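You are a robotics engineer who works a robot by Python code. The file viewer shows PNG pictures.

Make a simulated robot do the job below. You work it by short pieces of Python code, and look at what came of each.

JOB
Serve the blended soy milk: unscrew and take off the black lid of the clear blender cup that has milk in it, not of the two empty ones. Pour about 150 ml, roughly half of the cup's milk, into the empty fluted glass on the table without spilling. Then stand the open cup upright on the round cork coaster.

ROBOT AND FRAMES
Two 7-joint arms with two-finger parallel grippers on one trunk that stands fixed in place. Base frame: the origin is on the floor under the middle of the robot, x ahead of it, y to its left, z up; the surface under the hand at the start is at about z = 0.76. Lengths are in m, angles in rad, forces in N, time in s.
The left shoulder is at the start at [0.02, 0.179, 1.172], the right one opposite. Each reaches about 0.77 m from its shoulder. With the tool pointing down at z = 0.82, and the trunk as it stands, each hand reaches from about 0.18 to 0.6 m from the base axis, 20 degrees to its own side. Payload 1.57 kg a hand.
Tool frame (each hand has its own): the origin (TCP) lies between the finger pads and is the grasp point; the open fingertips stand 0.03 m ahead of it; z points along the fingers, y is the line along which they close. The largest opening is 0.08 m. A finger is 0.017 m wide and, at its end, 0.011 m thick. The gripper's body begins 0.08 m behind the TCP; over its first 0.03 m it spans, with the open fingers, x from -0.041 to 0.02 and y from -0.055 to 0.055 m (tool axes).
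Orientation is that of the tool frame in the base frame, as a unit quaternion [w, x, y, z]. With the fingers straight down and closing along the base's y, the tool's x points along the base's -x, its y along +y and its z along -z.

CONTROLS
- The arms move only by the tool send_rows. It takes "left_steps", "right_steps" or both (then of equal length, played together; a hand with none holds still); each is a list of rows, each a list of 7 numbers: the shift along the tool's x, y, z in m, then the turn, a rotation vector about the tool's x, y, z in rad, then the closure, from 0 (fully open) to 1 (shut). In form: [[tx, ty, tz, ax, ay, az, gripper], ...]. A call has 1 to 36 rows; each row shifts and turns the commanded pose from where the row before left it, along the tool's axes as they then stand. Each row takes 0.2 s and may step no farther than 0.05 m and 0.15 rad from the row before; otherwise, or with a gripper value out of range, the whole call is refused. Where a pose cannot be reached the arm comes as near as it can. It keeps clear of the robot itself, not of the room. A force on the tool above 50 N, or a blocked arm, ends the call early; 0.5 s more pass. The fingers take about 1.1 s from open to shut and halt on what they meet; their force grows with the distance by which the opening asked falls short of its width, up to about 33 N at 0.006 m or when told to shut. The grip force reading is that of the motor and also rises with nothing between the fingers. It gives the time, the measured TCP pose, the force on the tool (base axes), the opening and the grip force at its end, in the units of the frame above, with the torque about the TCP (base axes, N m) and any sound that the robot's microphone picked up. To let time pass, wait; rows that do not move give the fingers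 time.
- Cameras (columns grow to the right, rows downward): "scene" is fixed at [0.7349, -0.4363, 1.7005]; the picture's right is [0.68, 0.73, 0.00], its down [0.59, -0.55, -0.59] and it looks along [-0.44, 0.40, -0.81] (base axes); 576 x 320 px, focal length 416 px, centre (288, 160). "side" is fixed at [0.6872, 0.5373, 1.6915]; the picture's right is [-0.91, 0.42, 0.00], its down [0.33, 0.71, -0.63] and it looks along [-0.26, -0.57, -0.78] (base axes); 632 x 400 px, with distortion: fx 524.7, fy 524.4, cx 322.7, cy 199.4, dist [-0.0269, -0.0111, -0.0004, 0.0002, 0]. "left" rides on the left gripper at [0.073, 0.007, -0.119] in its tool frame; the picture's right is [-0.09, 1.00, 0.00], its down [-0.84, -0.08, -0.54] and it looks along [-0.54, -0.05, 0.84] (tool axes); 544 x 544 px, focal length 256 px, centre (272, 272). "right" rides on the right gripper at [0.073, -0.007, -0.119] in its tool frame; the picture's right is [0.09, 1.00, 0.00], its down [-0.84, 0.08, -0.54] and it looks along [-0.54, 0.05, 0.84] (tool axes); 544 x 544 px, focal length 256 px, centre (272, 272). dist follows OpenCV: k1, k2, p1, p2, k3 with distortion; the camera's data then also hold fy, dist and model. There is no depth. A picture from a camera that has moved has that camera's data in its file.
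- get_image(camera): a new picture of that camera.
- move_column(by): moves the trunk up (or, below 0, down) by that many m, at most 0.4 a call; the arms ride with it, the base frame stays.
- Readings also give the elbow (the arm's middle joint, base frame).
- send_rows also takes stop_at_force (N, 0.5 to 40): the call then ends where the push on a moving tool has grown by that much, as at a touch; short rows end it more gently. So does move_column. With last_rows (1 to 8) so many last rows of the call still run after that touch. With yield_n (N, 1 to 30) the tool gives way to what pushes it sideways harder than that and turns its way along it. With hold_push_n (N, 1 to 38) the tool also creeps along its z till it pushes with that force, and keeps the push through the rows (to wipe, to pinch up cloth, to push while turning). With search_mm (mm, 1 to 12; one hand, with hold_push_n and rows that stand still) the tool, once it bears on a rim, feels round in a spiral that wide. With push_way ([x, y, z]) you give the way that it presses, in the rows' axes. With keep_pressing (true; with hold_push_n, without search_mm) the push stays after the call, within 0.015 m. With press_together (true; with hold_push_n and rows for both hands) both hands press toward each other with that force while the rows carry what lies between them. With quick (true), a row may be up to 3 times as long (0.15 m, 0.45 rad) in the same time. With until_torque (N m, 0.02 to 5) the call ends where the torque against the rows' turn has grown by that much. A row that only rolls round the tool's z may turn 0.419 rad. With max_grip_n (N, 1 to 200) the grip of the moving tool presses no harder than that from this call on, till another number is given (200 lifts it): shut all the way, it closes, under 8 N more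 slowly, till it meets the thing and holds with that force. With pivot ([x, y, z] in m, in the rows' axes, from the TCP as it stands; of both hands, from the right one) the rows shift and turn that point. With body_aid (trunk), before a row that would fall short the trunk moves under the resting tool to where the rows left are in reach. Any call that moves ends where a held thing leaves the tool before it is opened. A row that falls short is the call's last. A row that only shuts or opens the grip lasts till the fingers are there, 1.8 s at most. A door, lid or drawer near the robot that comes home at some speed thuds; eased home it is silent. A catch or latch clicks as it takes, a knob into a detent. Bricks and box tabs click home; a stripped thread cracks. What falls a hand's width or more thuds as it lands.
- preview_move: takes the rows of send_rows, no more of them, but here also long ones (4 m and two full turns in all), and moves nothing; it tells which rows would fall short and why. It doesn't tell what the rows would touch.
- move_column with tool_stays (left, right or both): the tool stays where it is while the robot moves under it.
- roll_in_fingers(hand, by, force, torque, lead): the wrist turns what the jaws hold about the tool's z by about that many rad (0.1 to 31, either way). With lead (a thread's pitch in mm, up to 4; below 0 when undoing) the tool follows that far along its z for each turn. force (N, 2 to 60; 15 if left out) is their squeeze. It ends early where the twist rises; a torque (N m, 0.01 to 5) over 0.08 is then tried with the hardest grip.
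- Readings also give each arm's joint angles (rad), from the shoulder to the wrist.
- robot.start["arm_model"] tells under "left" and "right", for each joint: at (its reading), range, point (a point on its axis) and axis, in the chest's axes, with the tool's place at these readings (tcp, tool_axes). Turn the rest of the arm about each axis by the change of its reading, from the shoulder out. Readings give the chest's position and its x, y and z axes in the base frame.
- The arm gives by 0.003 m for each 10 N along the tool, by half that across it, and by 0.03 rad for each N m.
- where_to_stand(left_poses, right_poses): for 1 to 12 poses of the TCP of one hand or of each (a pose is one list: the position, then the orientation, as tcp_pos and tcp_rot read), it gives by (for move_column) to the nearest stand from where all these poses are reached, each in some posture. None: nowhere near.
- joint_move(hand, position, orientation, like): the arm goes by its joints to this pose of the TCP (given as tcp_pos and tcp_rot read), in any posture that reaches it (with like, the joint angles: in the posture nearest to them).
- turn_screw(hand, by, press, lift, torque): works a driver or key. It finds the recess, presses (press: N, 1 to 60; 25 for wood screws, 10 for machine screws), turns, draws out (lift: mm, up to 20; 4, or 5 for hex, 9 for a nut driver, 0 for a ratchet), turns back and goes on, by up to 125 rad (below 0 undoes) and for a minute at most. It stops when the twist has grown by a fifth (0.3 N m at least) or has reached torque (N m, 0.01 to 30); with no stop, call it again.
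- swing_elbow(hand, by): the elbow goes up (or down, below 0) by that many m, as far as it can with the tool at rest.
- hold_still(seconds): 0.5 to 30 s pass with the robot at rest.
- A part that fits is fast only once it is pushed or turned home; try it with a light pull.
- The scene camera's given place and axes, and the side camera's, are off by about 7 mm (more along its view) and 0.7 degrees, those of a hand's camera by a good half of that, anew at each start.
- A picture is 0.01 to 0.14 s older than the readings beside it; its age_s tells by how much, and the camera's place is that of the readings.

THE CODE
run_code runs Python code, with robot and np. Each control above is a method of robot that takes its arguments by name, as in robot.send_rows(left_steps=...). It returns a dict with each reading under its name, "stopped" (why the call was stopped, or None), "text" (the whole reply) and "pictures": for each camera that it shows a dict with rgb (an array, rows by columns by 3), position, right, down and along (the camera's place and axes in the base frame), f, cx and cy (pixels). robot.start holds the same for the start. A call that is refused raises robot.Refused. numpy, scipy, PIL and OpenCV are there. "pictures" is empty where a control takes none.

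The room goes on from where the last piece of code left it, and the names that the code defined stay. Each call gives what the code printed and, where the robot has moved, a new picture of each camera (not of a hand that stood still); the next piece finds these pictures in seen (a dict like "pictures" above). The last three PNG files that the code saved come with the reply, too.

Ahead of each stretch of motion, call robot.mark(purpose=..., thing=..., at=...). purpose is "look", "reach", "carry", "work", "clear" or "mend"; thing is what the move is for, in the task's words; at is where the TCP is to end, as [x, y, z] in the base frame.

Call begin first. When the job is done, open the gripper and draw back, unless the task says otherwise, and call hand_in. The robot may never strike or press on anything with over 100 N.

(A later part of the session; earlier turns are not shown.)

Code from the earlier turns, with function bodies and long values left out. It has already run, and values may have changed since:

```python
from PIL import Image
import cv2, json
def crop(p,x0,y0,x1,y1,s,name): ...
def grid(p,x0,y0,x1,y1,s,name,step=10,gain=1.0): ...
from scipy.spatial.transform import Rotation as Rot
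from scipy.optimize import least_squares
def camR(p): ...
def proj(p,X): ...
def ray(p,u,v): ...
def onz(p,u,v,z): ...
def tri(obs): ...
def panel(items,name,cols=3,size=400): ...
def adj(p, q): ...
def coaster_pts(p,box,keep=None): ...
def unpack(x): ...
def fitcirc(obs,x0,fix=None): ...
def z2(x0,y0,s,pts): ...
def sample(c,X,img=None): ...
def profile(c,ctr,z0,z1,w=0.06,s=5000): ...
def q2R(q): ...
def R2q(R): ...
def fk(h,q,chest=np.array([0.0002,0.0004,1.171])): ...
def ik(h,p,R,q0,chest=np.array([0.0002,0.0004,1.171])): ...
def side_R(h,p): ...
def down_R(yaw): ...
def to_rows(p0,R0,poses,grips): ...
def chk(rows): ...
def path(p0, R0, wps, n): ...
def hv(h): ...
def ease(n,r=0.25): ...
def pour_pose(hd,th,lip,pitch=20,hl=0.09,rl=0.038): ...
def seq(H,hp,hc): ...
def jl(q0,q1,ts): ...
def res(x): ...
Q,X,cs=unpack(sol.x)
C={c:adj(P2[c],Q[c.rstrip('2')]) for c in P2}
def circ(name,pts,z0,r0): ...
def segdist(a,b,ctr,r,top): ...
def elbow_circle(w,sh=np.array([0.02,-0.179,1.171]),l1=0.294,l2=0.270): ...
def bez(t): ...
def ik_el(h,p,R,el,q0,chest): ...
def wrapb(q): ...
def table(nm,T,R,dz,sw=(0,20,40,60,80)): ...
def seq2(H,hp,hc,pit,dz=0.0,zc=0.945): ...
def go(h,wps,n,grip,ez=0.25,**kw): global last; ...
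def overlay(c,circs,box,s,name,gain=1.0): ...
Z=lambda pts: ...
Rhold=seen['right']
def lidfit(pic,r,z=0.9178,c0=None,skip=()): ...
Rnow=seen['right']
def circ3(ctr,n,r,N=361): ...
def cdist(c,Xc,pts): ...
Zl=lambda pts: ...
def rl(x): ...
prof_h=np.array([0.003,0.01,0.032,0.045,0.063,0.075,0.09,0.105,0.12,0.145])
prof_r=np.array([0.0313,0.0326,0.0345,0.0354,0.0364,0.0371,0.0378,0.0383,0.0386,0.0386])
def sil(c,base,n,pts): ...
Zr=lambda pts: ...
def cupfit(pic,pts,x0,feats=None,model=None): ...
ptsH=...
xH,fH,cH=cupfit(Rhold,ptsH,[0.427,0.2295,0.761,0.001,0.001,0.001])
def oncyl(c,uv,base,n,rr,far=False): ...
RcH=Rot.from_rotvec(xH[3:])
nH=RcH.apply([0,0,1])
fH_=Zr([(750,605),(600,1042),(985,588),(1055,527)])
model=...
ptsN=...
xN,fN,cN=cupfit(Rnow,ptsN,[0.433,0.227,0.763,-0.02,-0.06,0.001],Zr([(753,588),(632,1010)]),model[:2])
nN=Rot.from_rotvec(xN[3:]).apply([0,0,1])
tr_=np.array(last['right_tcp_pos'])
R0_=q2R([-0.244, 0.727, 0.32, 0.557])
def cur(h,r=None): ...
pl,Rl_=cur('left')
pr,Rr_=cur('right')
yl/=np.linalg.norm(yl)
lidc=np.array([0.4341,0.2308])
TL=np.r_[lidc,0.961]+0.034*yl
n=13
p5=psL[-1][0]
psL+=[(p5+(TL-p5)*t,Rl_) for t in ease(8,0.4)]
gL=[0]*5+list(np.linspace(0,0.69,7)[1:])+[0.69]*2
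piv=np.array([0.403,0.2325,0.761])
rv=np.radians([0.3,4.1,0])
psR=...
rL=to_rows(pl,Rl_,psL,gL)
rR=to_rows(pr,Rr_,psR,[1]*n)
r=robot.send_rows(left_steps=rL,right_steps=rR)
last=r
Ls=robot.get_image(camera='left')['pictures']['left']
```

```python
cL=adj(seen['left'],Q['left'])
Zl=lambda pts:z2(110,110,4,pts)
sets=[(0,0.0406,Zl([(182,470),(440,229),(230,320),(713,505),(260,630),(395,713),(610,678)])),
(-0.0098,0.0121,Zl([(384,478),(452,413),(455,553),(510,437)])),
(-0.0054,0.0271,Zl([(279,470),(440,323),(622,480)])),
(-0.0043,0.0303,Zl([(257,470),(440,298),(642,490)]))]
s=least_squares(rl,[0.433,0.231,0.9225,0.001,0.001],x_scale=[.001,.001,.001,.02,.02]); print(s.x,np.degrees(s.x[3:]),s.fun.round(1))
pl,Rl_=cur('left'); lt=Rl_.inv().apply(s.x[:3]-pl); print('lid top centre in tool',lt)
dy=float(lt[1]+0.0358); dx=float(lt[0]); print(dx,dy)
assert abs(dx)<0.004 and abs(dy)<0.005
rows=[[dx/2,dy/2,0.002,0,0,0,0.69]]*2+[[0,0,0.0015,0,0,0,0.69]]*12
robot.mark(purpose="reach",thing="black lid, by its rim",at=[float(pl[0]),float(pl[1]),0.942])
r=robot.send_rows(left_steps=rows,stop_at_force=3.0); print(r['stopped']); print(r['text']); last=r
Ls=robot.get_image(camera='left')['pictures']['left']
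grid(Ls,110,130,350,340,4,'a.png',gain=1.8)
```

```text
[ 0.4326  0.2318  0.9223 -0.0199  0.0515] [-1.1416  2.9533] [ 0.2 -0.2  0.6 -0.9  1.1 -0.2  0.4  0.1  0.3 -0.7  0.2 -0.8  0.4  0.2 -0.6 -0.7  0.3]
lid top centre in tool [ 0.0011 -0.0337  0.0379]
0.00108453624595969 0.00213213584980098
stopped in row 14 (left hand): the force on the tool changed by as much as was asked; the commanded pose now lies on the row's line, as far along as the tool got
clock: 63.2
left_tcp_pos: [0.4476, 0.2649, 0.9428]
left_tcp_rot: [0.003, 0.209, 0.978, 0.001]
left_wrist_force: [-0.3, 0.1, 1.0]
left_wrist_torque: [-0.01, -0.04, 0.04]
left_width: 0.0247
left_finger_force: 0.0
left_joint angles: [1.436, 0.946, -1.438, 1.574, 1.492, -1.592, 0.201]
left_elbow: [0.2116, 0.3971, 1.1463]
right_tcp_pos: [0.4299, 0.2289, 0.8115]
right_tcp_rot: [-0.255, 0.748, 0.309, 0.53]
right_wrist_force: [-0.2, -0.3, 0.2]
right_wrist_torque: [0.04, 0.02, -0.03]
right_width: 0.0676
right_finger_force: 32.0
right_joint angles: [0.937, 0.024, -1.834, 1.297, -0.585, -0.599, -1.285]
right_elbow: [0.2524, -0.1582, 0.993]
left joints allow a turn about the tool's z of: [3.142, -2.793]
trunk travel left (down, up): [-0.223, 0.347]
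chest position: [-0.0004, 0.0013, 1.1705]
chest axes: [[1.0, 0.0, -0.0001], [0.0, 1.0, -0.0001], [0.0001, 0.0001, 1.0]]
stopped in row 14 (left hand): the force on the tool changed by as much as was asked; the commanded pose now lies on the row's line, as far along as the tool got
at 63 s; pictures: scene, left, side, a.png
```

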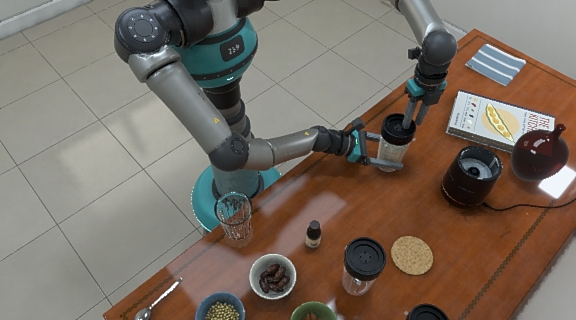

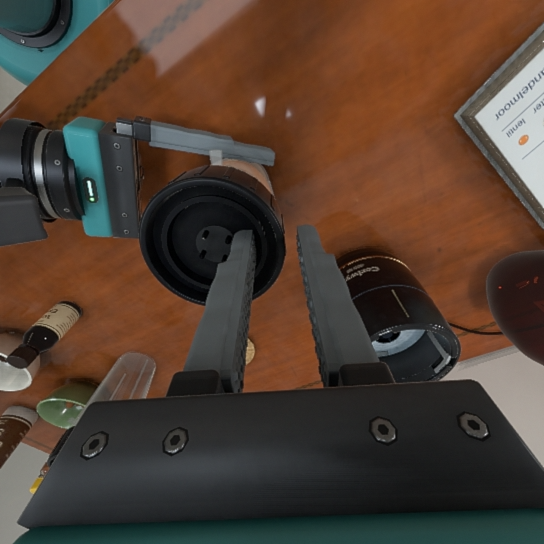

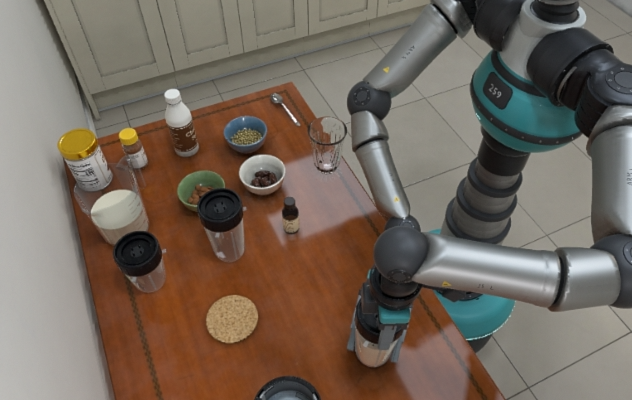

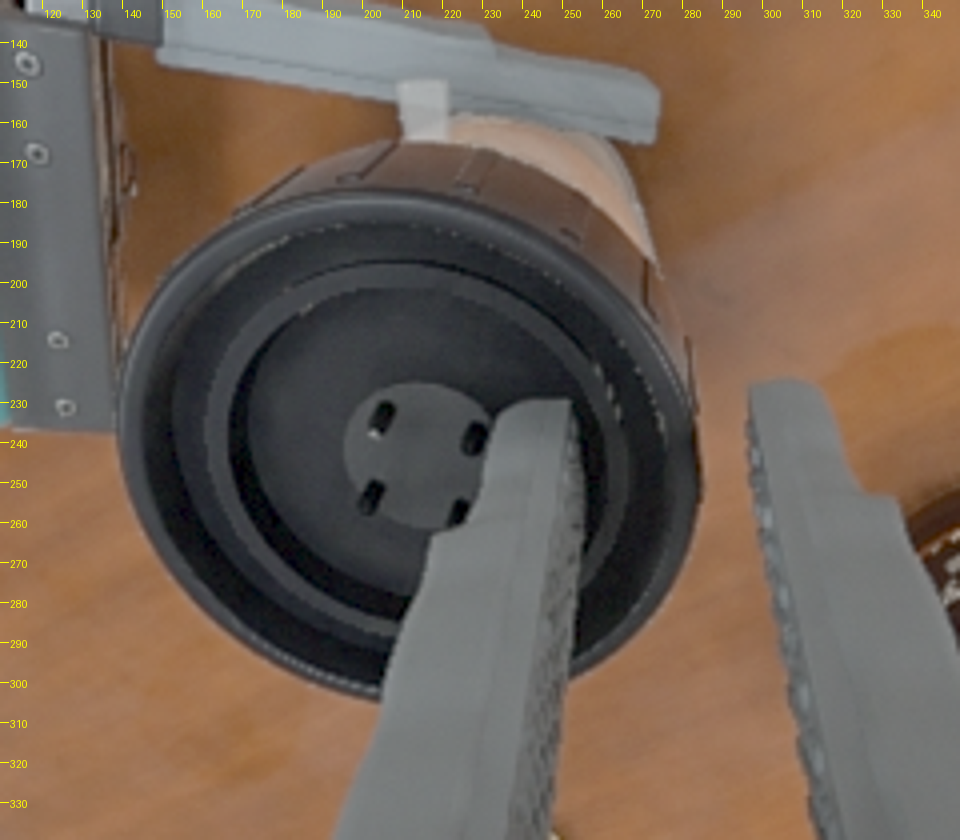

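```python
r=robot.send_rows(left_steps=[[0,0,0,0,0,0,1],[0,0,0,0,0,0,1],[0,0,0,0,0,0,1]],max_grip_n=15); print(r['stopped']); print(r['text']); last=r
Ls=robot.get_image(camera='left')['pictures']['left']; Rs=robot.get_image(camera='right')['pictures']['right']
im=Image.new('RGB',(1504,840)); im.paste(grid(Ls,110,130,350,340,4,None,gain=1.8),(0,0)); im.paste(Image.fromarray(np.asarray(Rs['rgb']).astype(np.uint8)),(960,0)); im.save('a.png')
```

```text
None
clock: 65.2
left_tcp_pos: [0.4474, 0.2654, 0.9432]
left_tcp_rot: [-0.001, 0.21, 0.978, 0.002]
left_wrist_force: [1.7, 2.2, -0.3]
left_mean force: [0.69, 1.25, 0.62]
left_wrist_torque: [0.13, -0.08, 0.03]
left_width: 0.0059
left_finger_force: 17.4
left_joint angles: [1.438, 0.942, -1.438, 1.573, 1.491, -1.599, 0.204]
left_elbow: [0.2117, 0.3988, 1.1481]
right_tcp_pos: [0.4301, 0.228, 0.8107]
right_tcp_rot: [-0.258, 0.747, 0.307, 0.53]
right_wrist_force: [0.2, -1.0, -0.3]
right_mean force: [-0.03, -0.25, -0.06]
right_wrist_torque: [0.23, -0.01, 0.0]
right_width: 0.0676
right_finger_force: 31.8
right_joint angles: [0.934, 0.03, -1.833, 1.299, -0.595, -0.599, -1.278]
right_elbow: [0.2479, -0.1609, 0.9887]
left joints allow a turn about the tool's z of: [3.142, -2.793]
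trunk travel left (down, up): [-0.223, 0.347]
chest position: [-0.0005, 0.0013, 1.1705]
chest axes: [[1.0, 0.0, -0.0001], [0.0, 1.0, -0.0001], [0.0001, 0.0001, 1.0]]
at 65 s; pictures: scene, left, side, a.png
```

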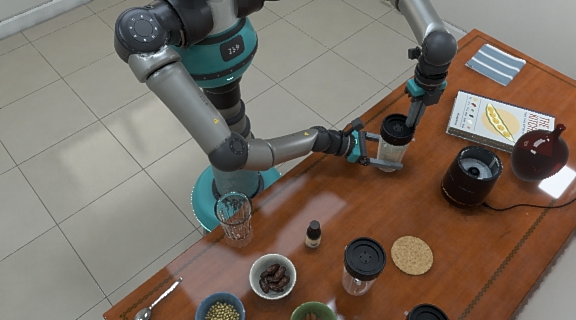

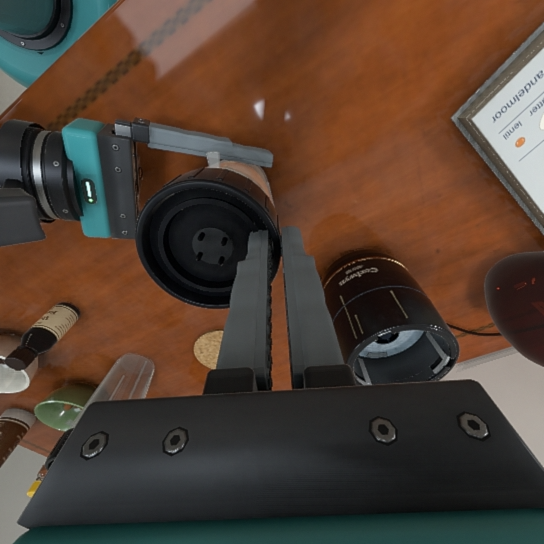

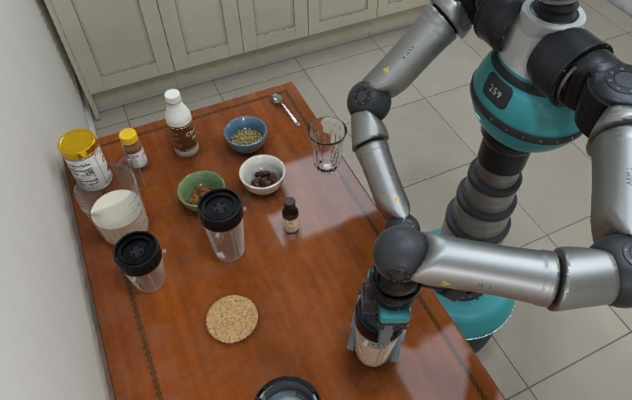

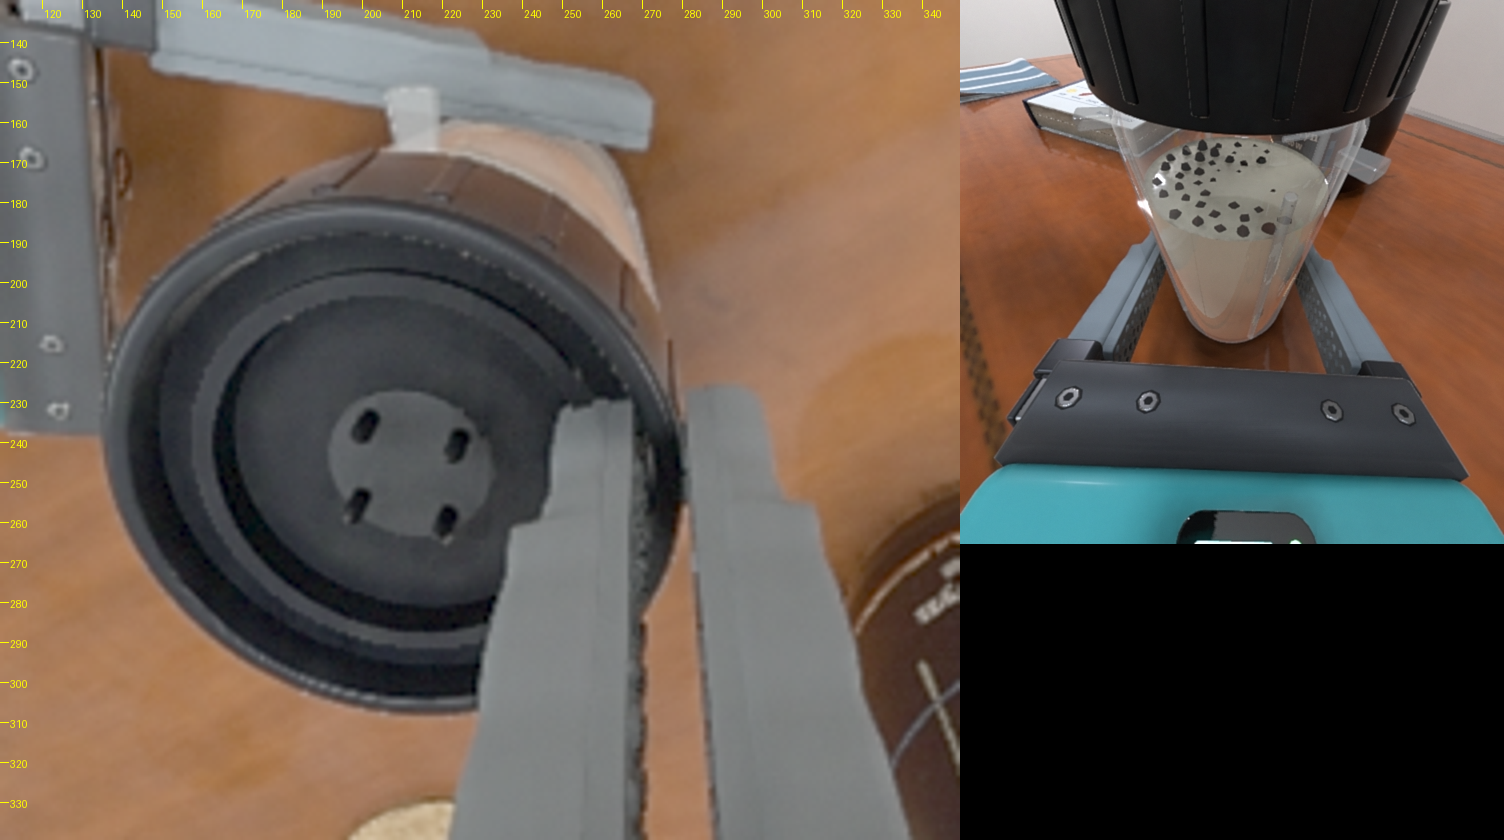

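```python
robot.mark(purpose="carry",thing="black lid: off the cup and onto the table",at=[0.40,0.39,0.785])
rows=[[0,0.0005,-0.001,0,0,0,1],[0,0.0005,-0.0015,0,0,0,1]]+[[0,0,-d,0,0,0,1] for d in (0.002,0.003,0.004,0.005,0.005,0.005,0.005,0.005,0.005,0.004)]
r=robot.send_rows(left_steps=rows,stop_at_force=4.5,max_grip_n=22); print(r['stopped']); print(r['text']); last=r
```

```text
stopped in row 5 (left hand): the force on the tool changed by as much as was asked; the commanded pose now lies on the row's line, as far along as the tool got
clock: 66.7
left_tcp_pos: [0.448, 0.2661, 0.9448]
left_tcp_rot: [-0.002, 0.211, 0.978, 0.003]
left_wrist_force: [-0.1, 0.6, -1.1]
left_wrist_torque: [0.08, 0.0, -0.09]
left_width: 0.0059
left_finger_force: 19.5
left_joint angles: [1.442, 0.941, -1.435, 1.569, 1.491, -1.606, 0.199]
left_elbow: [0.2104, 0.3963, 1.1472]
right_tcp_pos: [0.4302, 0.2283, 0.8106]
right_tcp_rot: [-0.258, 0.748, 0.308, 0.528]
right_wrist_force: [-0.2, 0.0, 1.7]
right_wrist_torque: [0.03, 0.05, 0.08]
right_width: 0.0676
right_finger_force: 31.3
right_joint angles: [0.935, 0.028, -1.833, 1.299, -0.592, -0.593, -1.279]
right_elbow: [0.2532, -0.1592, 0.9909]
left joints allow a turn about the tool's z of: [3.142, -2.793]
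trunk travel left (down, up): [-0.223, 0.347]
chest position: [-0.0005, 0.0013, 1.1705]
chest axes: [[1.0, 0.0, -0.0001], [0.0, 1.0, -0.0001], [0.0001, 0.0001, 1.0]]
stopped in row 5 (left hand): the force on the tool changed by as much as was asked; the commanded pose now lies on the row's line, as far along as the tool got
at 67 s; pictures: scene, side
```

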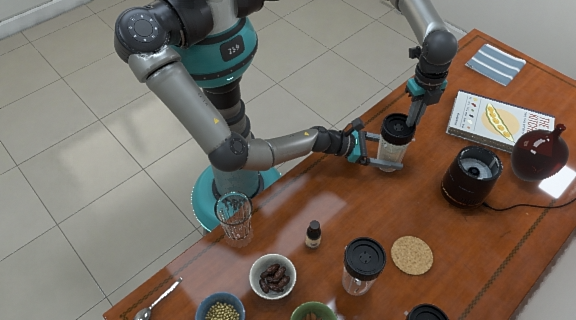

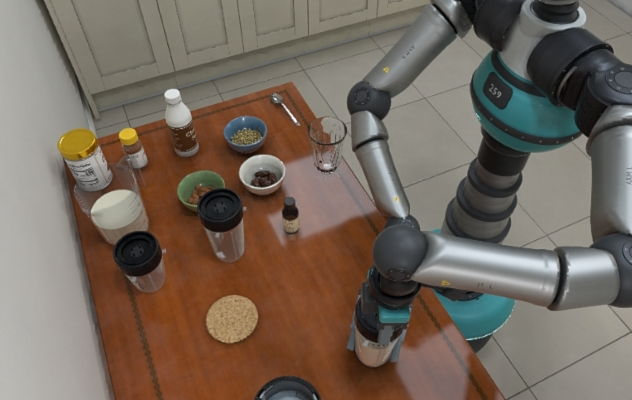

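```python
Ls=robot.get_image(camera='left')['pictures']['left']; Rs=robot.get_image(camera='right')['pictures']['right']
grid(Ls,110,130,350,340,4,'a.png',gain=1.8)
grid(Rs,80,0,500,360,3,'c.png',gain=1.4,step=20)
```

```text
at 67 s; pictures: a.png, c.png
```

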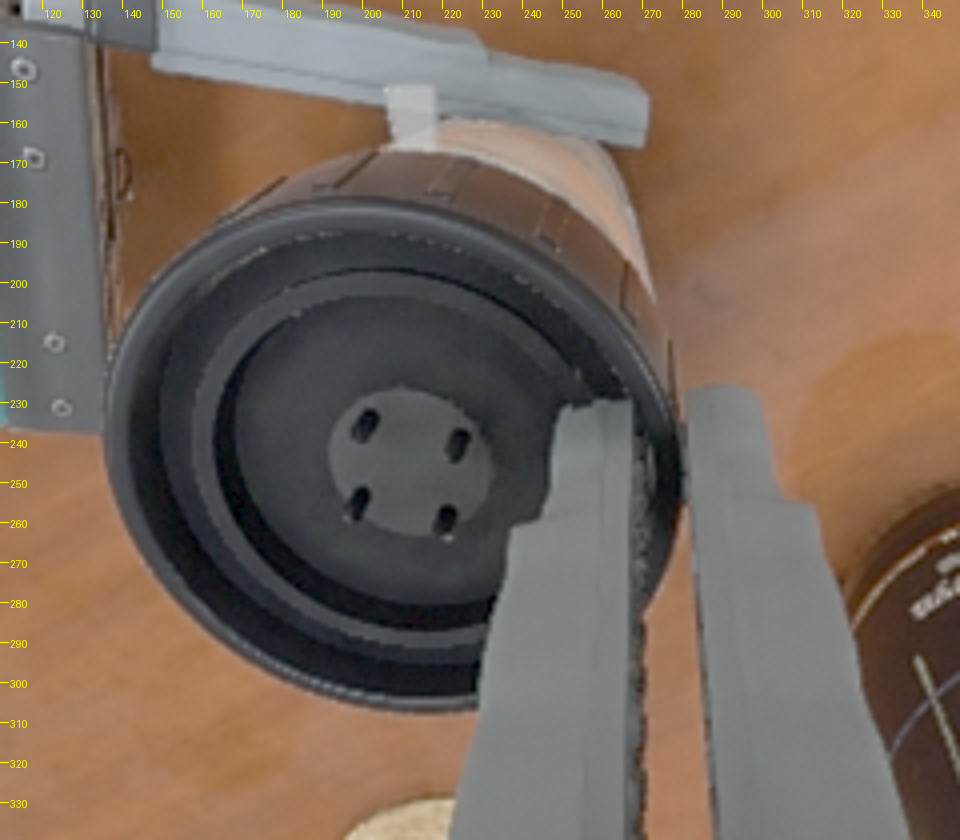

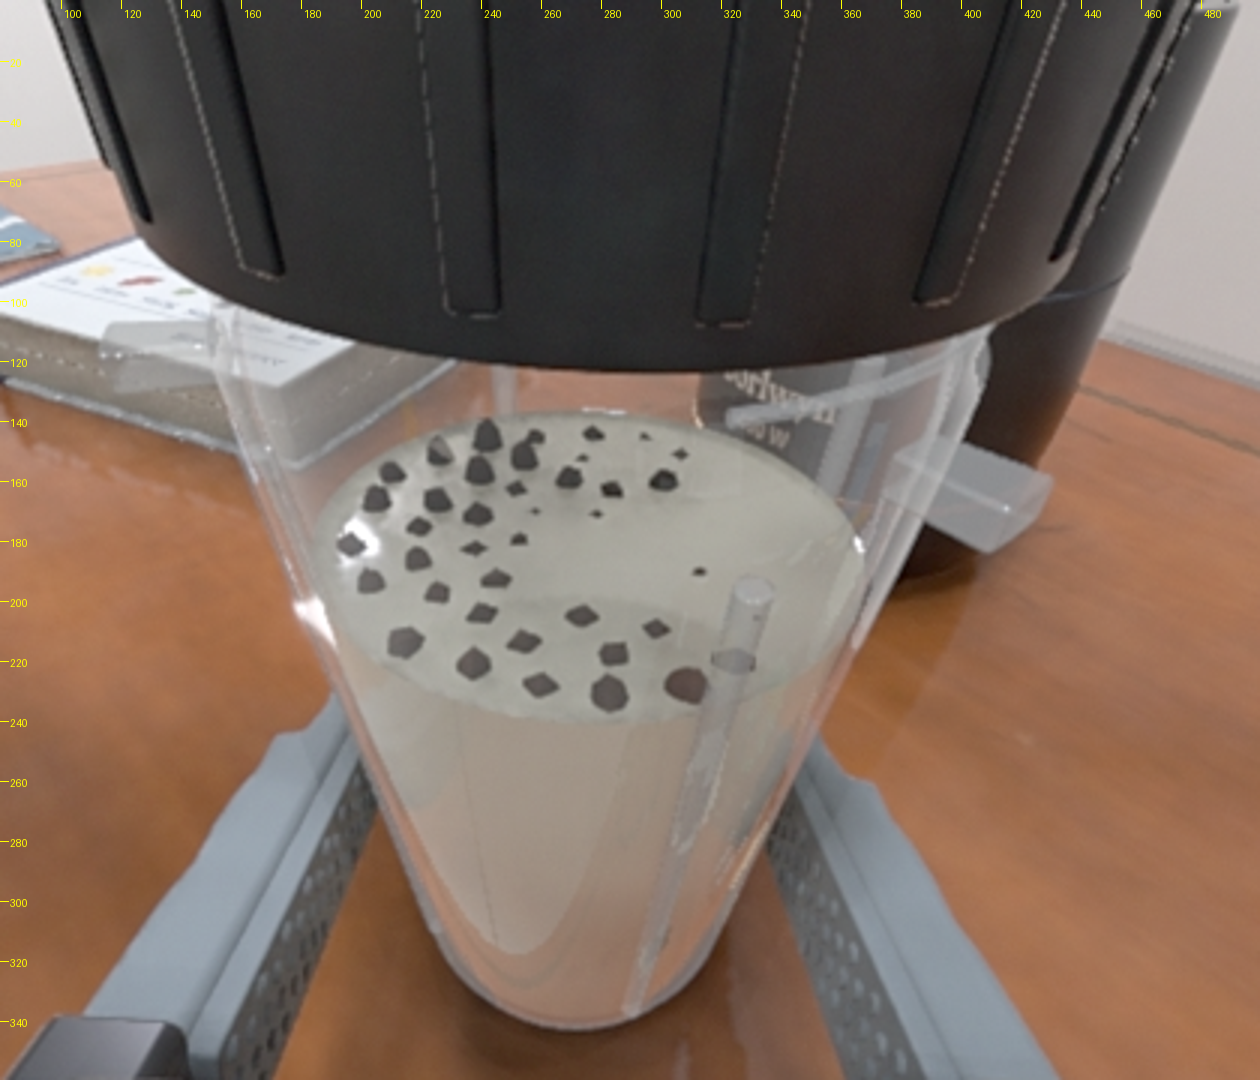

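```python
cL=adj(Ls,Q['left'])
sets=[(0,0.0406,Zl([(104,440),(370,199),(180,262),(560,262),(410,714),(220,645),(660,590)])),
(-0.0098,0.0121,Zl([(328,455),(402,389),(493,472),(420,536)])),
(-0.0054,0.0271,Zl([(213,440),(385,295),(415,631)])),
(-0.0043,0.0303,Zl([(191,440),(380,270),(420,649)]))]
s=least_squares(rl,[0.433,0.231,0.924,0.001,0.001],x_scale=[.001,.001,.001,.02,.02]); print(s.x,np.degrees(s.x[3:]),s.fun.round(1))
pl,Rl_=cur('left'); lt=Rl_.inv().apply(s.x[:3]-pl); print('lid top centre in tool',lt)
pv=[float(np.clip(lt[0],-0.001,0.001)),-0.0382,0]
robot.mark(purpose="work",thing="black lid of the blender cup with milk: unscrew",at=[0.402,0.213,0.946])
angs=[0.04,0.08]+[0.12]*20+[0.08,0.04]; print(sum(angs))
rows=[[0,0,-0.0042/(2*np.pi)*a,0,0,-a,1] for a in angs]; rows[0][2]+=0.0006
r=robot.send_rows(left_steps=rows,pivot=pv,stop_at_force=8); print(r['stopped']); print(r['text']); last=r
```

```text
[0.4253 0.2366 0.9165 0.0875 0.0132] [5.0121 0.7584] [ 0.6  0.5  0.6  0.2 -0.1  0.1 -0.5 -0.5 -0.4 -0.   0.1 -0.9 -0.2 -0.4  0.1 -0.9  0.1]
lid top centre in tool [ 0.0084 -0.0363  0.0282]
2.64
stopped in row 6 (left hand): the force on the tool changed by as much as was asked; the commanded pose now lies on the row's line, as far along as the tool got
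clock: 68.4
left_tcp_pos: [0.4364, 0.2677, 0.9462]
left_tcp_rot: [0.01, 0.022, 1.0, 0.0]
left_wrist_force: [-0.9, 1.1, 1.4]
left_wrist_torque: [0.17, 0.17, -0.28]
left_width: 0.0092
left_finger_force: 19.2
left_joint angles: [1.408, 0.991, -1.395, 1.651, 1.473, -1.602, 0.604]
left_elbow: [0.201, 0.4058, 1.1426]
right_tcp_pos: [0.427, 0.2291, 0.8112]
right_tcp_rot: [-0.263, 0.737, 0.328, 0.529]
right_wrist_force: [1.2, -3.4, 1.0]
right_wrist_torque: [-0.01, 0.09, 0.24]
right_width: 0.0677
right_finger_force: 31.8
right_joint angles: [0.942, 0.04, -1.84, 1.304, -0.621, -0.56, -1.276]
right_elbow: [0.2498, -0.1673, 0.9927]
left joints allow a turn about the tool's z of: [3.491, -2.269]
trunk travel left (down, up): [-0.223, 0.347]
chest position: [-0.0007, 0.0012, 1.1705]
chest axes: [[1.0, 0.0, 0.0001], [0.0, 1.0, 0.0], [-0.0001, 0.0, 1.0]]
stopped in row 6 (left hand): the force on the tool changed by as much as was asked; the commanded pose now lies on the row's line, as far along as the tool got
at 68 s; pictures: scene, right, left, side
```

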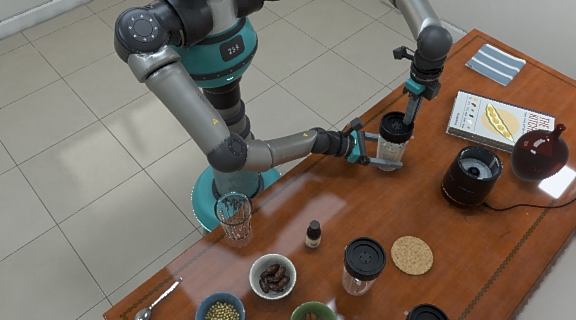

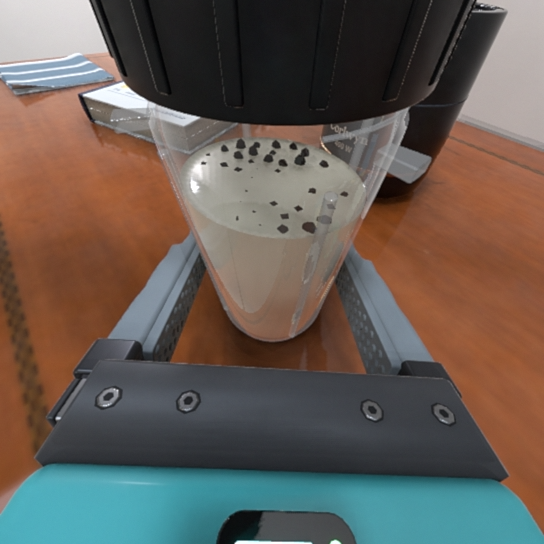

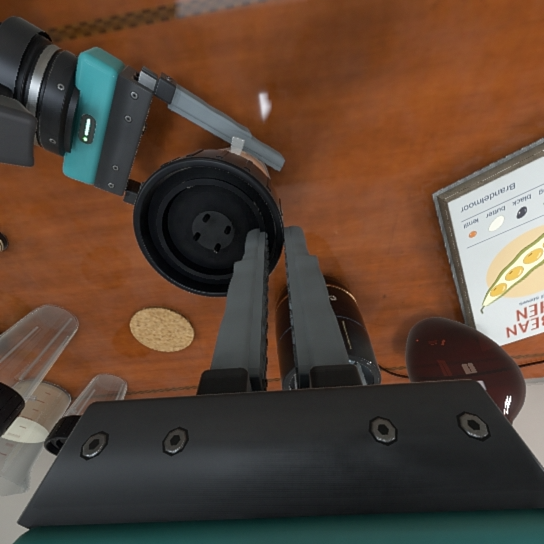

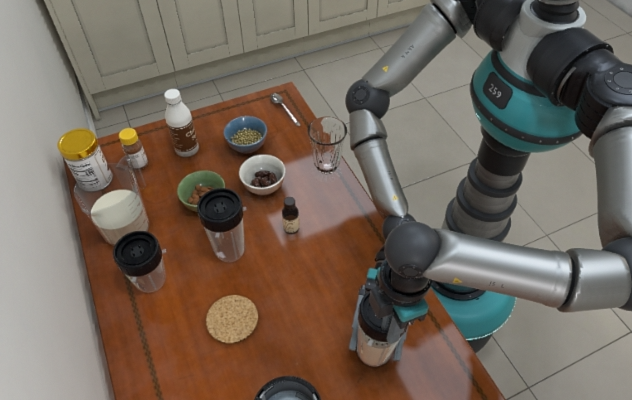

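```python
Rjam=seen['right']; Ljam=seen['left']; Rlift=Rs
def lid_edge(pic,xs):
    a=np.asarray(pic['rgb']).astype(np.float32).mean(2); a=cv2.GaussianBlur(a,(0,0),0.7); pts=[]
    for x in xs:
        col=a[:,x]; ys=np.where(col[60:175]>62)[0]
        if len(ys)==0 or ys[0]==0: continue
        y=ys[0]+60; g=np.gradient(col); k=y-3+g[y-3:y+4].argmax()
        d=0.5*(g[k-1]-g[k+1])/(g[k-1]-2*g[k]+g[k+1]); pts.append((x,k+d))
    return np.array(pts)
def lidpose_r(pic,x0,xs):
    c=adj(pic,Q['right']); pts=lid_edge(pic,xs)
    def r(x):
        n=np.array([x[3],x[4],1]); return np.array(cdist(c,circ3(x[:3],n,0.0414,1441),pts))
    s=least_squares(r,x0,x_scale=[.001,.001,.001,.02,.02],loss='soft_l1',f_scale=0.4); return s.x,s.fun,pts
for nm,pic,xs in (('tight',Rhold,range(157,436,4)),('loose',Rnow,range(130,430,4)),('lift',Rlift,range(126,436,4)),('jam',Rjam,range(126,436,4))):
    x,fu,pts=lidpose_r(pic,[0.429,0.231,0.89,0.001,0.001],xs)
    c=adj(pic,Q['right']); M=camR(c); n=np.array([x[3],x[4],1]); n/=np.linalg.norm(n)
    print(nm,x[:3],np.degrees(x[3:]),'med res',np.median(np.abs(fu)).round(2),'cam frame',M@(x[:3]-c['position']),M@n)
c=adj(Rhold,Q['right']); print('cup tight cam',camR(c)@(xH[:3]+nH*0.126-c['position']),camR(c)@nH)
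c=adj(Rnow,Q['right']); print('cup loose cam',camR(c)@(xN[:3]+nN*0.126-c['position']),camR(c)@nN)
grid(Rjam,80,0,500,360,3,'c.png',gain=1.4,step=20)
grid(Rjam,280,70,450,190,7,'b.png',gain=1.6,step=10)
grid(Ljam,110,120,350,330,4,'a.png',gain=1.8)
```

```text
tight [0.4282 0.2309 0.886 ] [0.1753 0.3992] med res 0.14 cam frame [ 0.0074 -0.0555  0.0821] [ 0.0891 -0.666  -0.7406]
loose [0.4234 0.2347 0.8914] [-4.3387 -0.1357] med res 0.21 cam frame [ 0.0018 -0.0595  0.0755] [ 0.0288 -0.6202 -0.7839]
lift [0.4333 0.2342 0.8909] [-0.297  -0.4131] med res 0.13 cam frame [ 0.0024 -0.0604  0.0741] [ 0.03   -0.6186 -0.7851]
jam [0.4282 0.234  0.8916] [-1.7434  0.8016] med res 0.18 cam frame [ 0.0019 -0.0602  0.0744] [ 0.0164 -0.6225 -0.7824]
cup tight cam [ 0.0072 -0.056   0.0812] [ 0.0932 -0.6559 -0.7491]
cup loose cam [ 0.0035 -0.0569  0.078 ] [ 0.0346 -0.6164 -0.7866]
at 68 s; pictures: c.png, b.png, a.png
```

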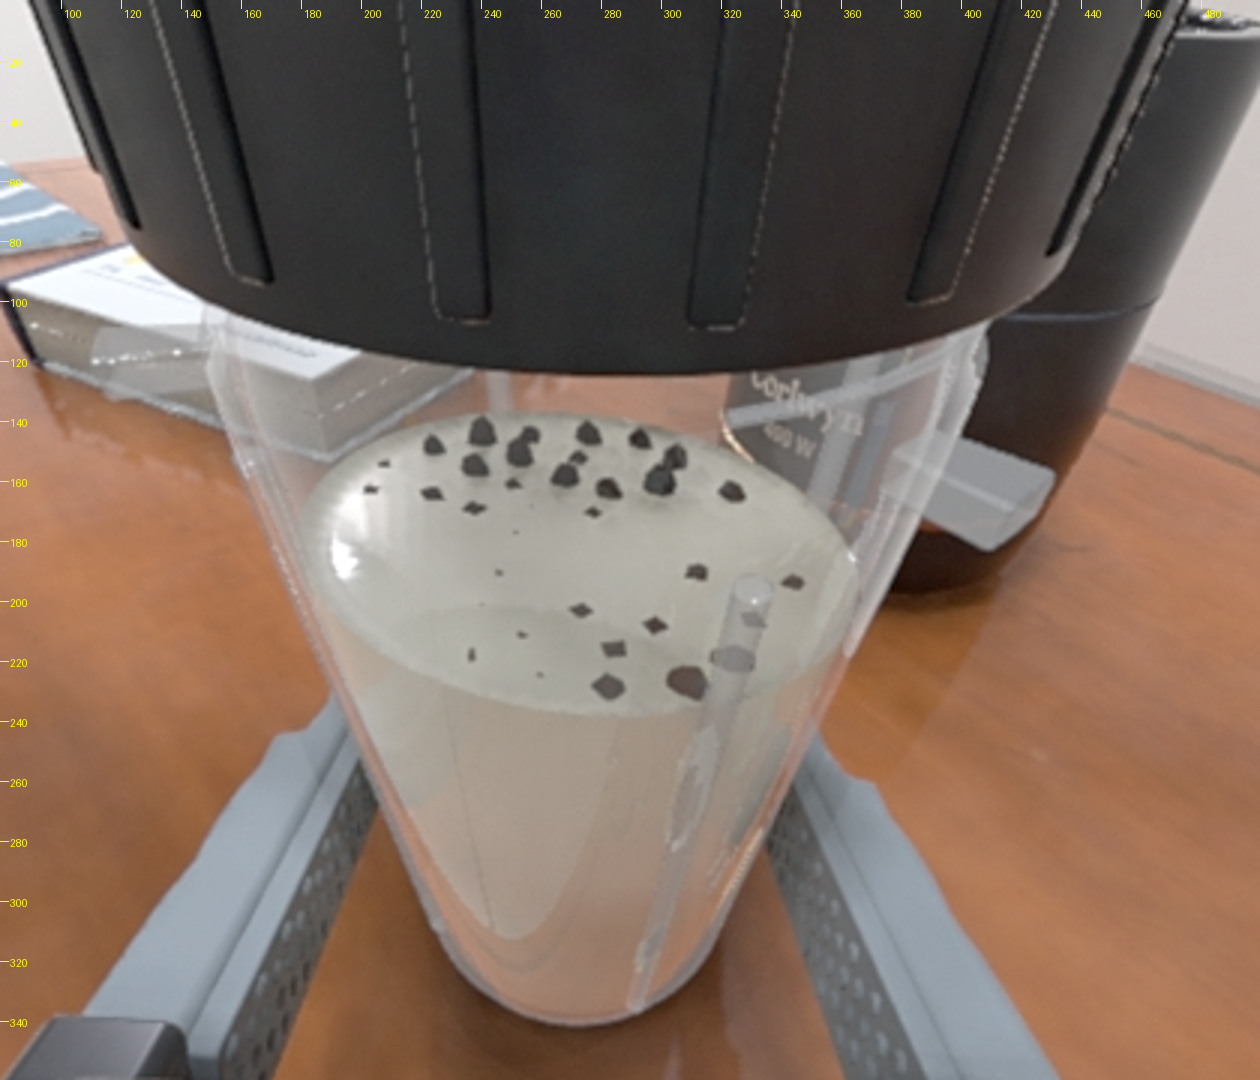

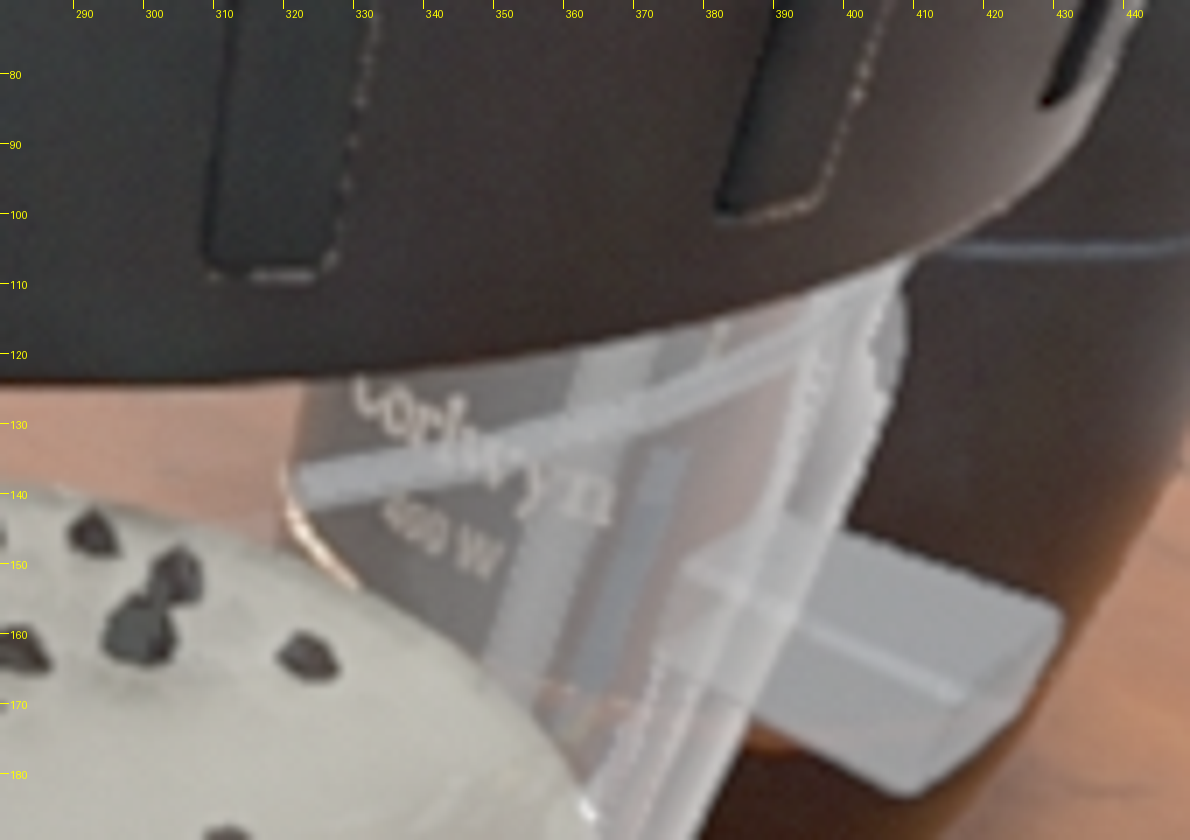

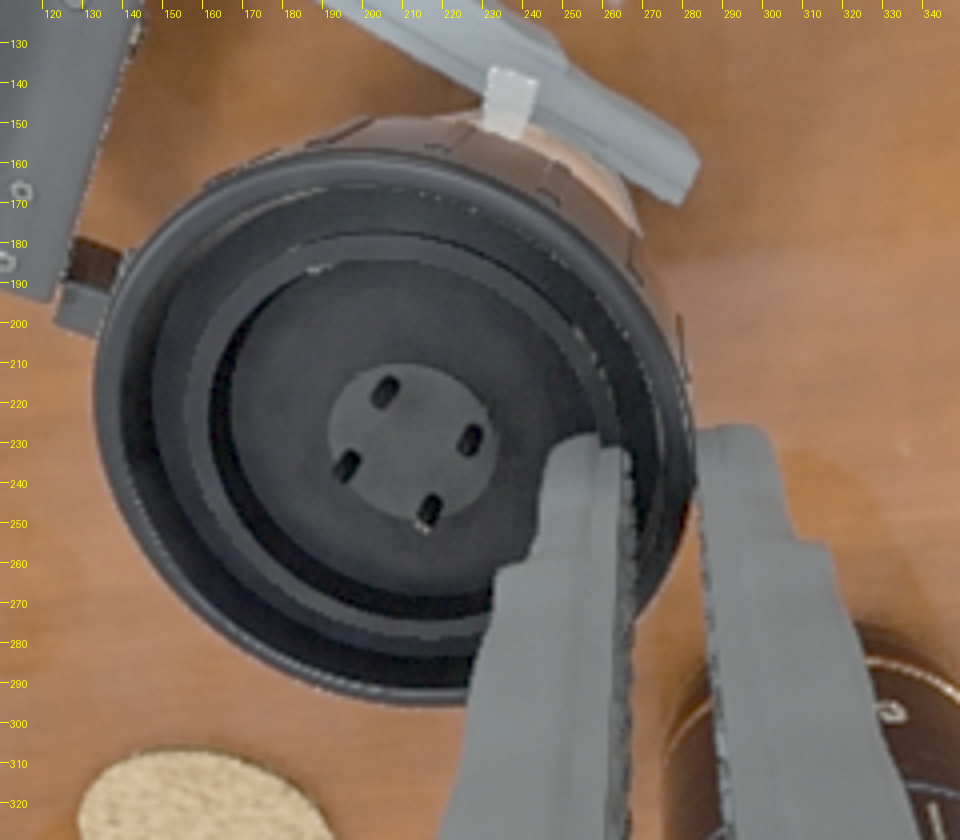

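```python
robot.mark(purpose="mend",thing="black lid that binds on the neck: take the twist off",at=[0.44,0.267,0.945])
pl,Rl_=cur('left')
sh=Rl_.inv().apply([0.003,-0.0005,0])
rows=[[sh[0]*k,sh[1]*k,0,0,0,a,1] for k,a in ((0.2,0.05),(0.3,0.08),(0.3,0.08),(0.2,0.05))]+[[0,0,0,0,0,0,1]]*4
r=robot.send_rows(left_steps=rows); print(r['stopped']); print(r['text']); last=r
Ls=robot.get_image(camera='left')['pictures']['left']; Rs=robot.get_image(camera='right')['pictures']['right']
def rep(pic):
    x,fu,pts=lidpose_r(pic,[0.429,0.231,0.89,0.001,0.001],range(130,430,4))
    c=adj(pic,Q['right']); M=camR(c); n=np.array([x[3],x[4],1]); n/=np.linalg.norm(n)
    print('lid',x[:3],np.degrees(x[3:]),'med res',np.median(np.abs(fu)).round(2),'cam frame',M@(x[:3]-c['position']),M@n)
rep(Rs)
im=Image.new('RGB',(1260,1290)); im.paste(grid(Ls,110,120,350,330,4,None,gain=1.8),(0,0)); im.paste(grid(Rs,80,50,500,200,3,None,gain=1.4,step=20),(0,840)); im.save('a.png')
```

```text
None
clock: 70.1
left_tcp_pos: [0.4389, 0.2681, 0.9442]
left_tcp_rot: [0.01, 0.151, 0.988, 0.002]
left_wrist_force: [-2.9, 3.6, 0.5]
left_mean force: [-2.69, 3.49, 0.58]
left_wrist_torque: [0.14, 0.16, -0.03]
left_width: 0.0065
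left_finger_force: 18.9
left_joint angles: [1.407, 0.983, -1.391, 1.635, 1.47, -1.604, 0.339]
left_elbow: [0.2055, 0.4074, 1.1466]
right_tcp_pos: [0.4285, 0.2297, 0.8104]
right_tcp_rot: [-0.263, 0.742, 0.319, 0.527]
right_wrist_force: [2.0, -3.7, -0.1]
right_mean force: [2.3, -2.62, 0.44]
right_wrist_torque: [0.25, 0.41, -0.11]
right_width: 0.0677
right_finger_force: 32.0
right_joint angles: [0.937, 0.038, -1.834, 1.302, -0.614, -0.569, -1.271]
right_elbow: [0.2484, -0.1616, 0.9904]
left joints allow a turn about the tool's z of: [3.316, -2.618]
trunk travel left (down, up): [-0.223, 0.347]
chest position: [-0.0006, 0.0012, 1.1705]
chest axes: [[1.0, 0.0, 0.0], [0.0, 1.0, 0.0], [0.0, 0.0, 1.0]]
lid [0.4282 0.2333 0.8928] [-1.1131 -0.4645] med res 0.2 cam frame [ 0.0016 -0.0606  0.0733] [ 0.0251 -0.6134 -0.7894]
at 70 s; pictures: scene, right, left, side, a.png
```

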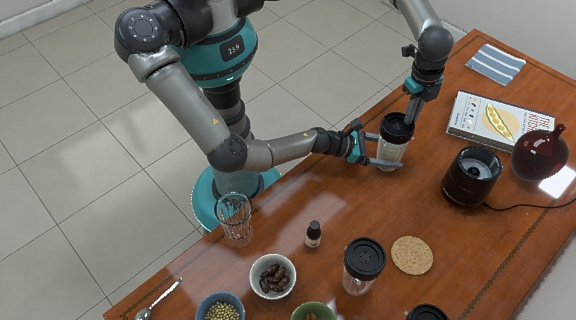

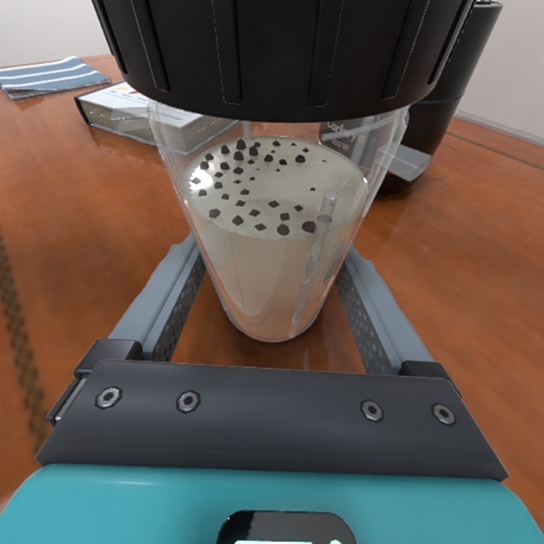

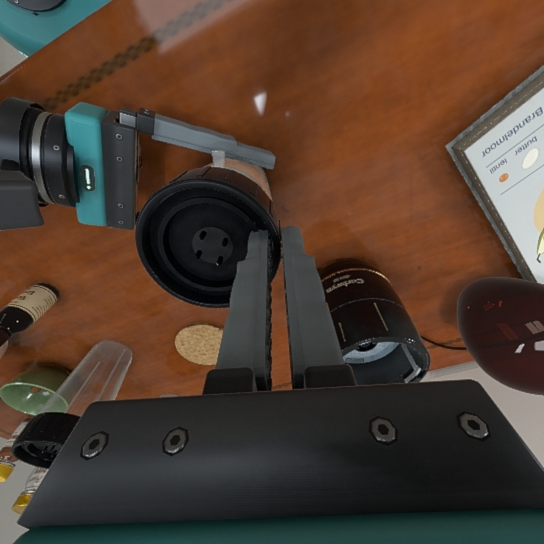

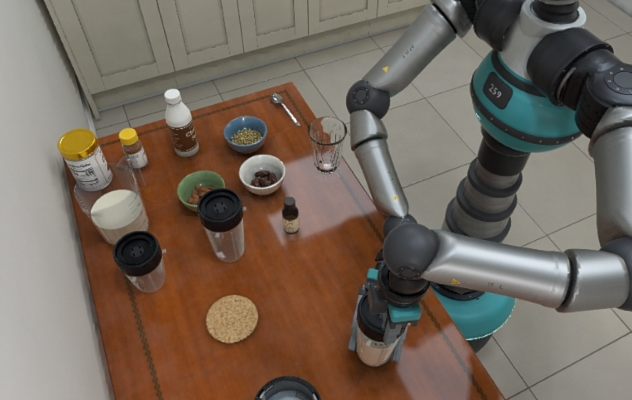

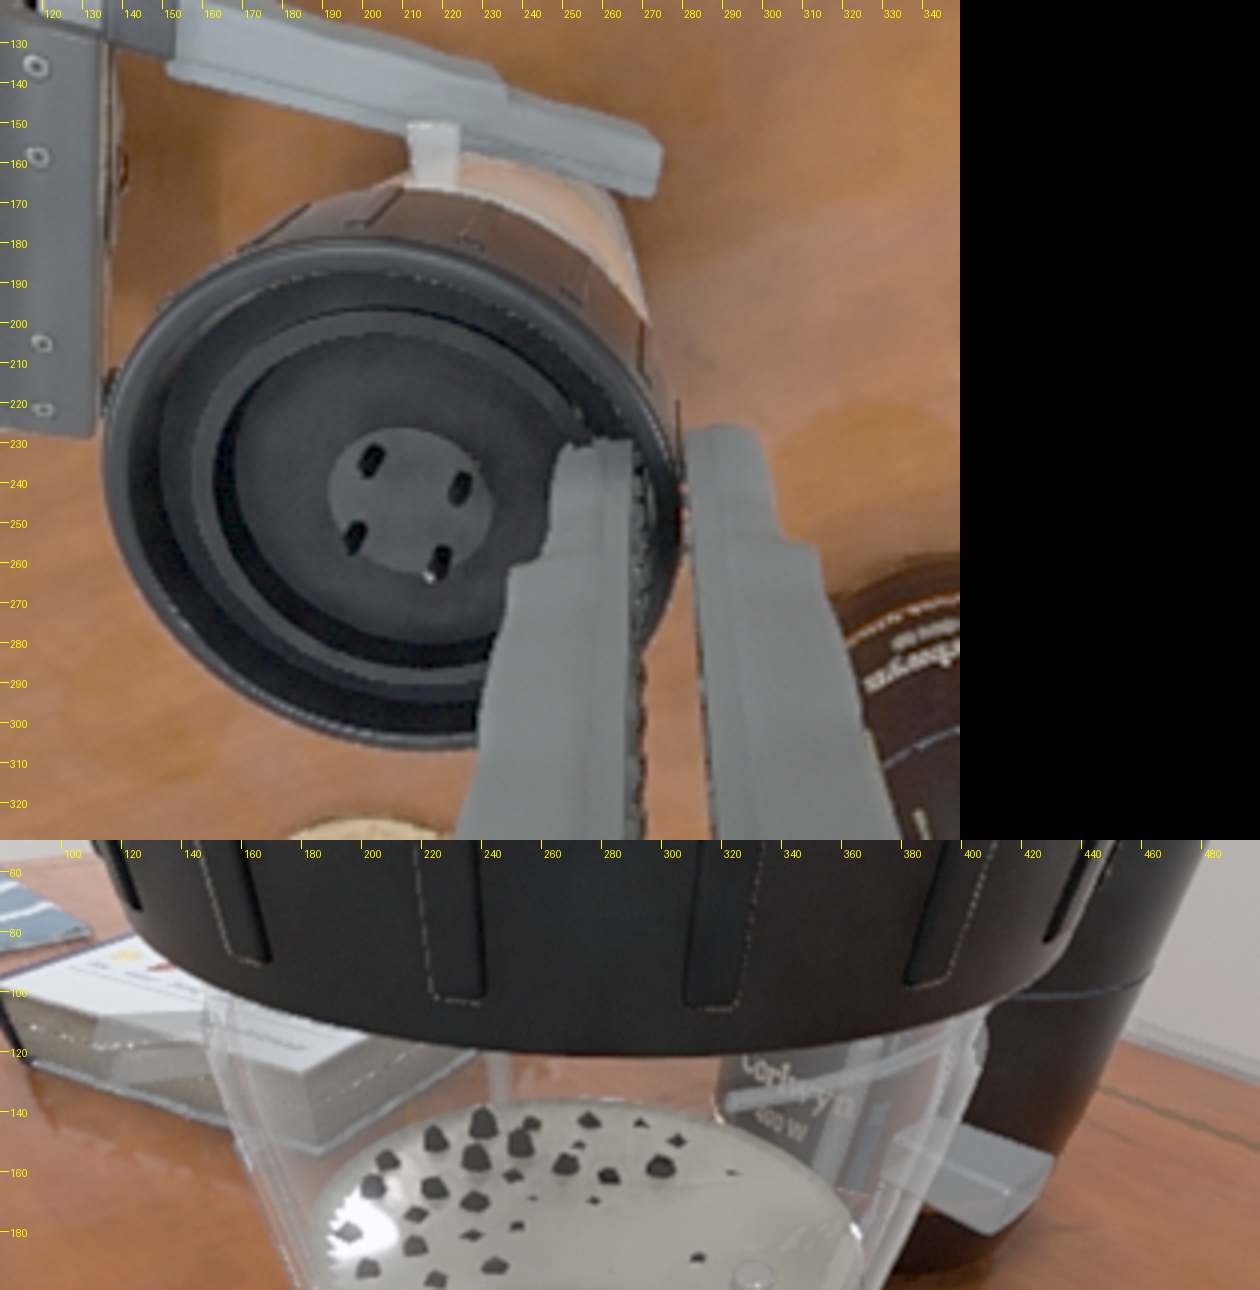

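```python
pl,Rl_=cur('left')
sh=Rl_.inv().apply([-0.002,0.0026,0])
r=robot.send_rows(left_steps=[[sh[0]/2,sh[1]/2,0,0,0,0,1]]*2+[[0,0,0,0,0,0,1]]*4,max_grip_n=200)
print(r['left_mean force'],r['left_wrist_torque'],r['right_mean force'],r['right_wrist_torque'],r['left_width'],r['left_finger_force'],r['left_tcp_pos'])
robot.mark(purpose="carry",thing="black lid: off the cup and onto the table",at=[0.40,0.39,0.785])
rows=[[0,0,-d,0,0,0,1] for d in [0.0012]*6+[0.002]*4+[0.003]*3+[0.005]*4]
r=robot.send_rows(left_steps=rows,stop_at_force=9); print(r['stopped']); print(r['text']); last=r
Ls=robot.get_image(camera='left')['pictures']['left']; Rs=robot.get_image(camera='right')['pictures']['right']
im=Image.new('RGB',(1260,1440)); im.paste(grid(Ls,110,120,350,330,4,None,gain=1.8),(0,0)); im.paste(grid(Rs,80,0,500,200,3,None,gain=1.4,step=20),(0,840)); im.save('a.png')
try: rep(Rs)
except Exception as e: print(e)
```

```text
[-1.22, 1.19, 0.3] [0.01, 0.0, -0.08] [2.2, -2.05, -0.12] [0.12, 0.22, 0.04] 0.0059 32.8 [0.438, 0.2694, 0.9463]
stopped in row 6 (left hand): the force on the tool changed by as much as was asked; the commanded pose now lies on the row's line, as far along as the tool got
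clock: 73.1
left_tcp_pos: [0.4373, 0.269, 0.947]
left_tcp_rot: [0.011, 0.152, 0.988, 0.004]
left_wrist_force: [-0.6, 1.4, -2.8]
left_wrist_torque: [0.13, 0.02, -0.1]
left_width: 0.0059
left_finger_force: 33.2
left_joint angles: [1.407, 0.991, -1.386, 1.649, 1.466, -1.609, 0.342]
left_elbow: [0.1998, 0.4059, 1.1456]
right_tcp_pos: [0.4267, 0.2305, 0.8128]
right_tcp_rot: [-0.268, 0.737, 0.324, 0.528]
right_wrist_force: [0.6, -1.0, -0.6]
right_wrist_torque: [0.07, 0.01, 0.08]
right_width: 0.0677
right_finger_force: 31.4
right_joint angles: [0.935, 0.038, -1.831, 1.3, -0.635, -0.555, -1.264]
right_elbow: [0.2516, -0.1617, 0.9959]
left joints allow a turn about the tool's z of: [3.316, -2.618]
trunk travel left (down, up): [-0.223, 0.347]
chest position: [-0.0003, 0.0013, 1.1705]
chest axes: [[1.0, 0.0, -0.0003], [0.0, 1.0, -0.0001], [0.0003, 0.0001, 1.0]]
stopped in row 6 (left hand): the force on the tool changed by as much as was asked; the commanded pose now lies on the row's line, as far along as the tool got
lid [0.427  0.2341 0.8933] [-1.4215 -0.8179] med res 0.15 cam frame [ 0.0016 -0.0605  0.0733] [ 0.0262 -0.6138 -0.789 ]
at 73 s; pictures: scene, side, a.png
```

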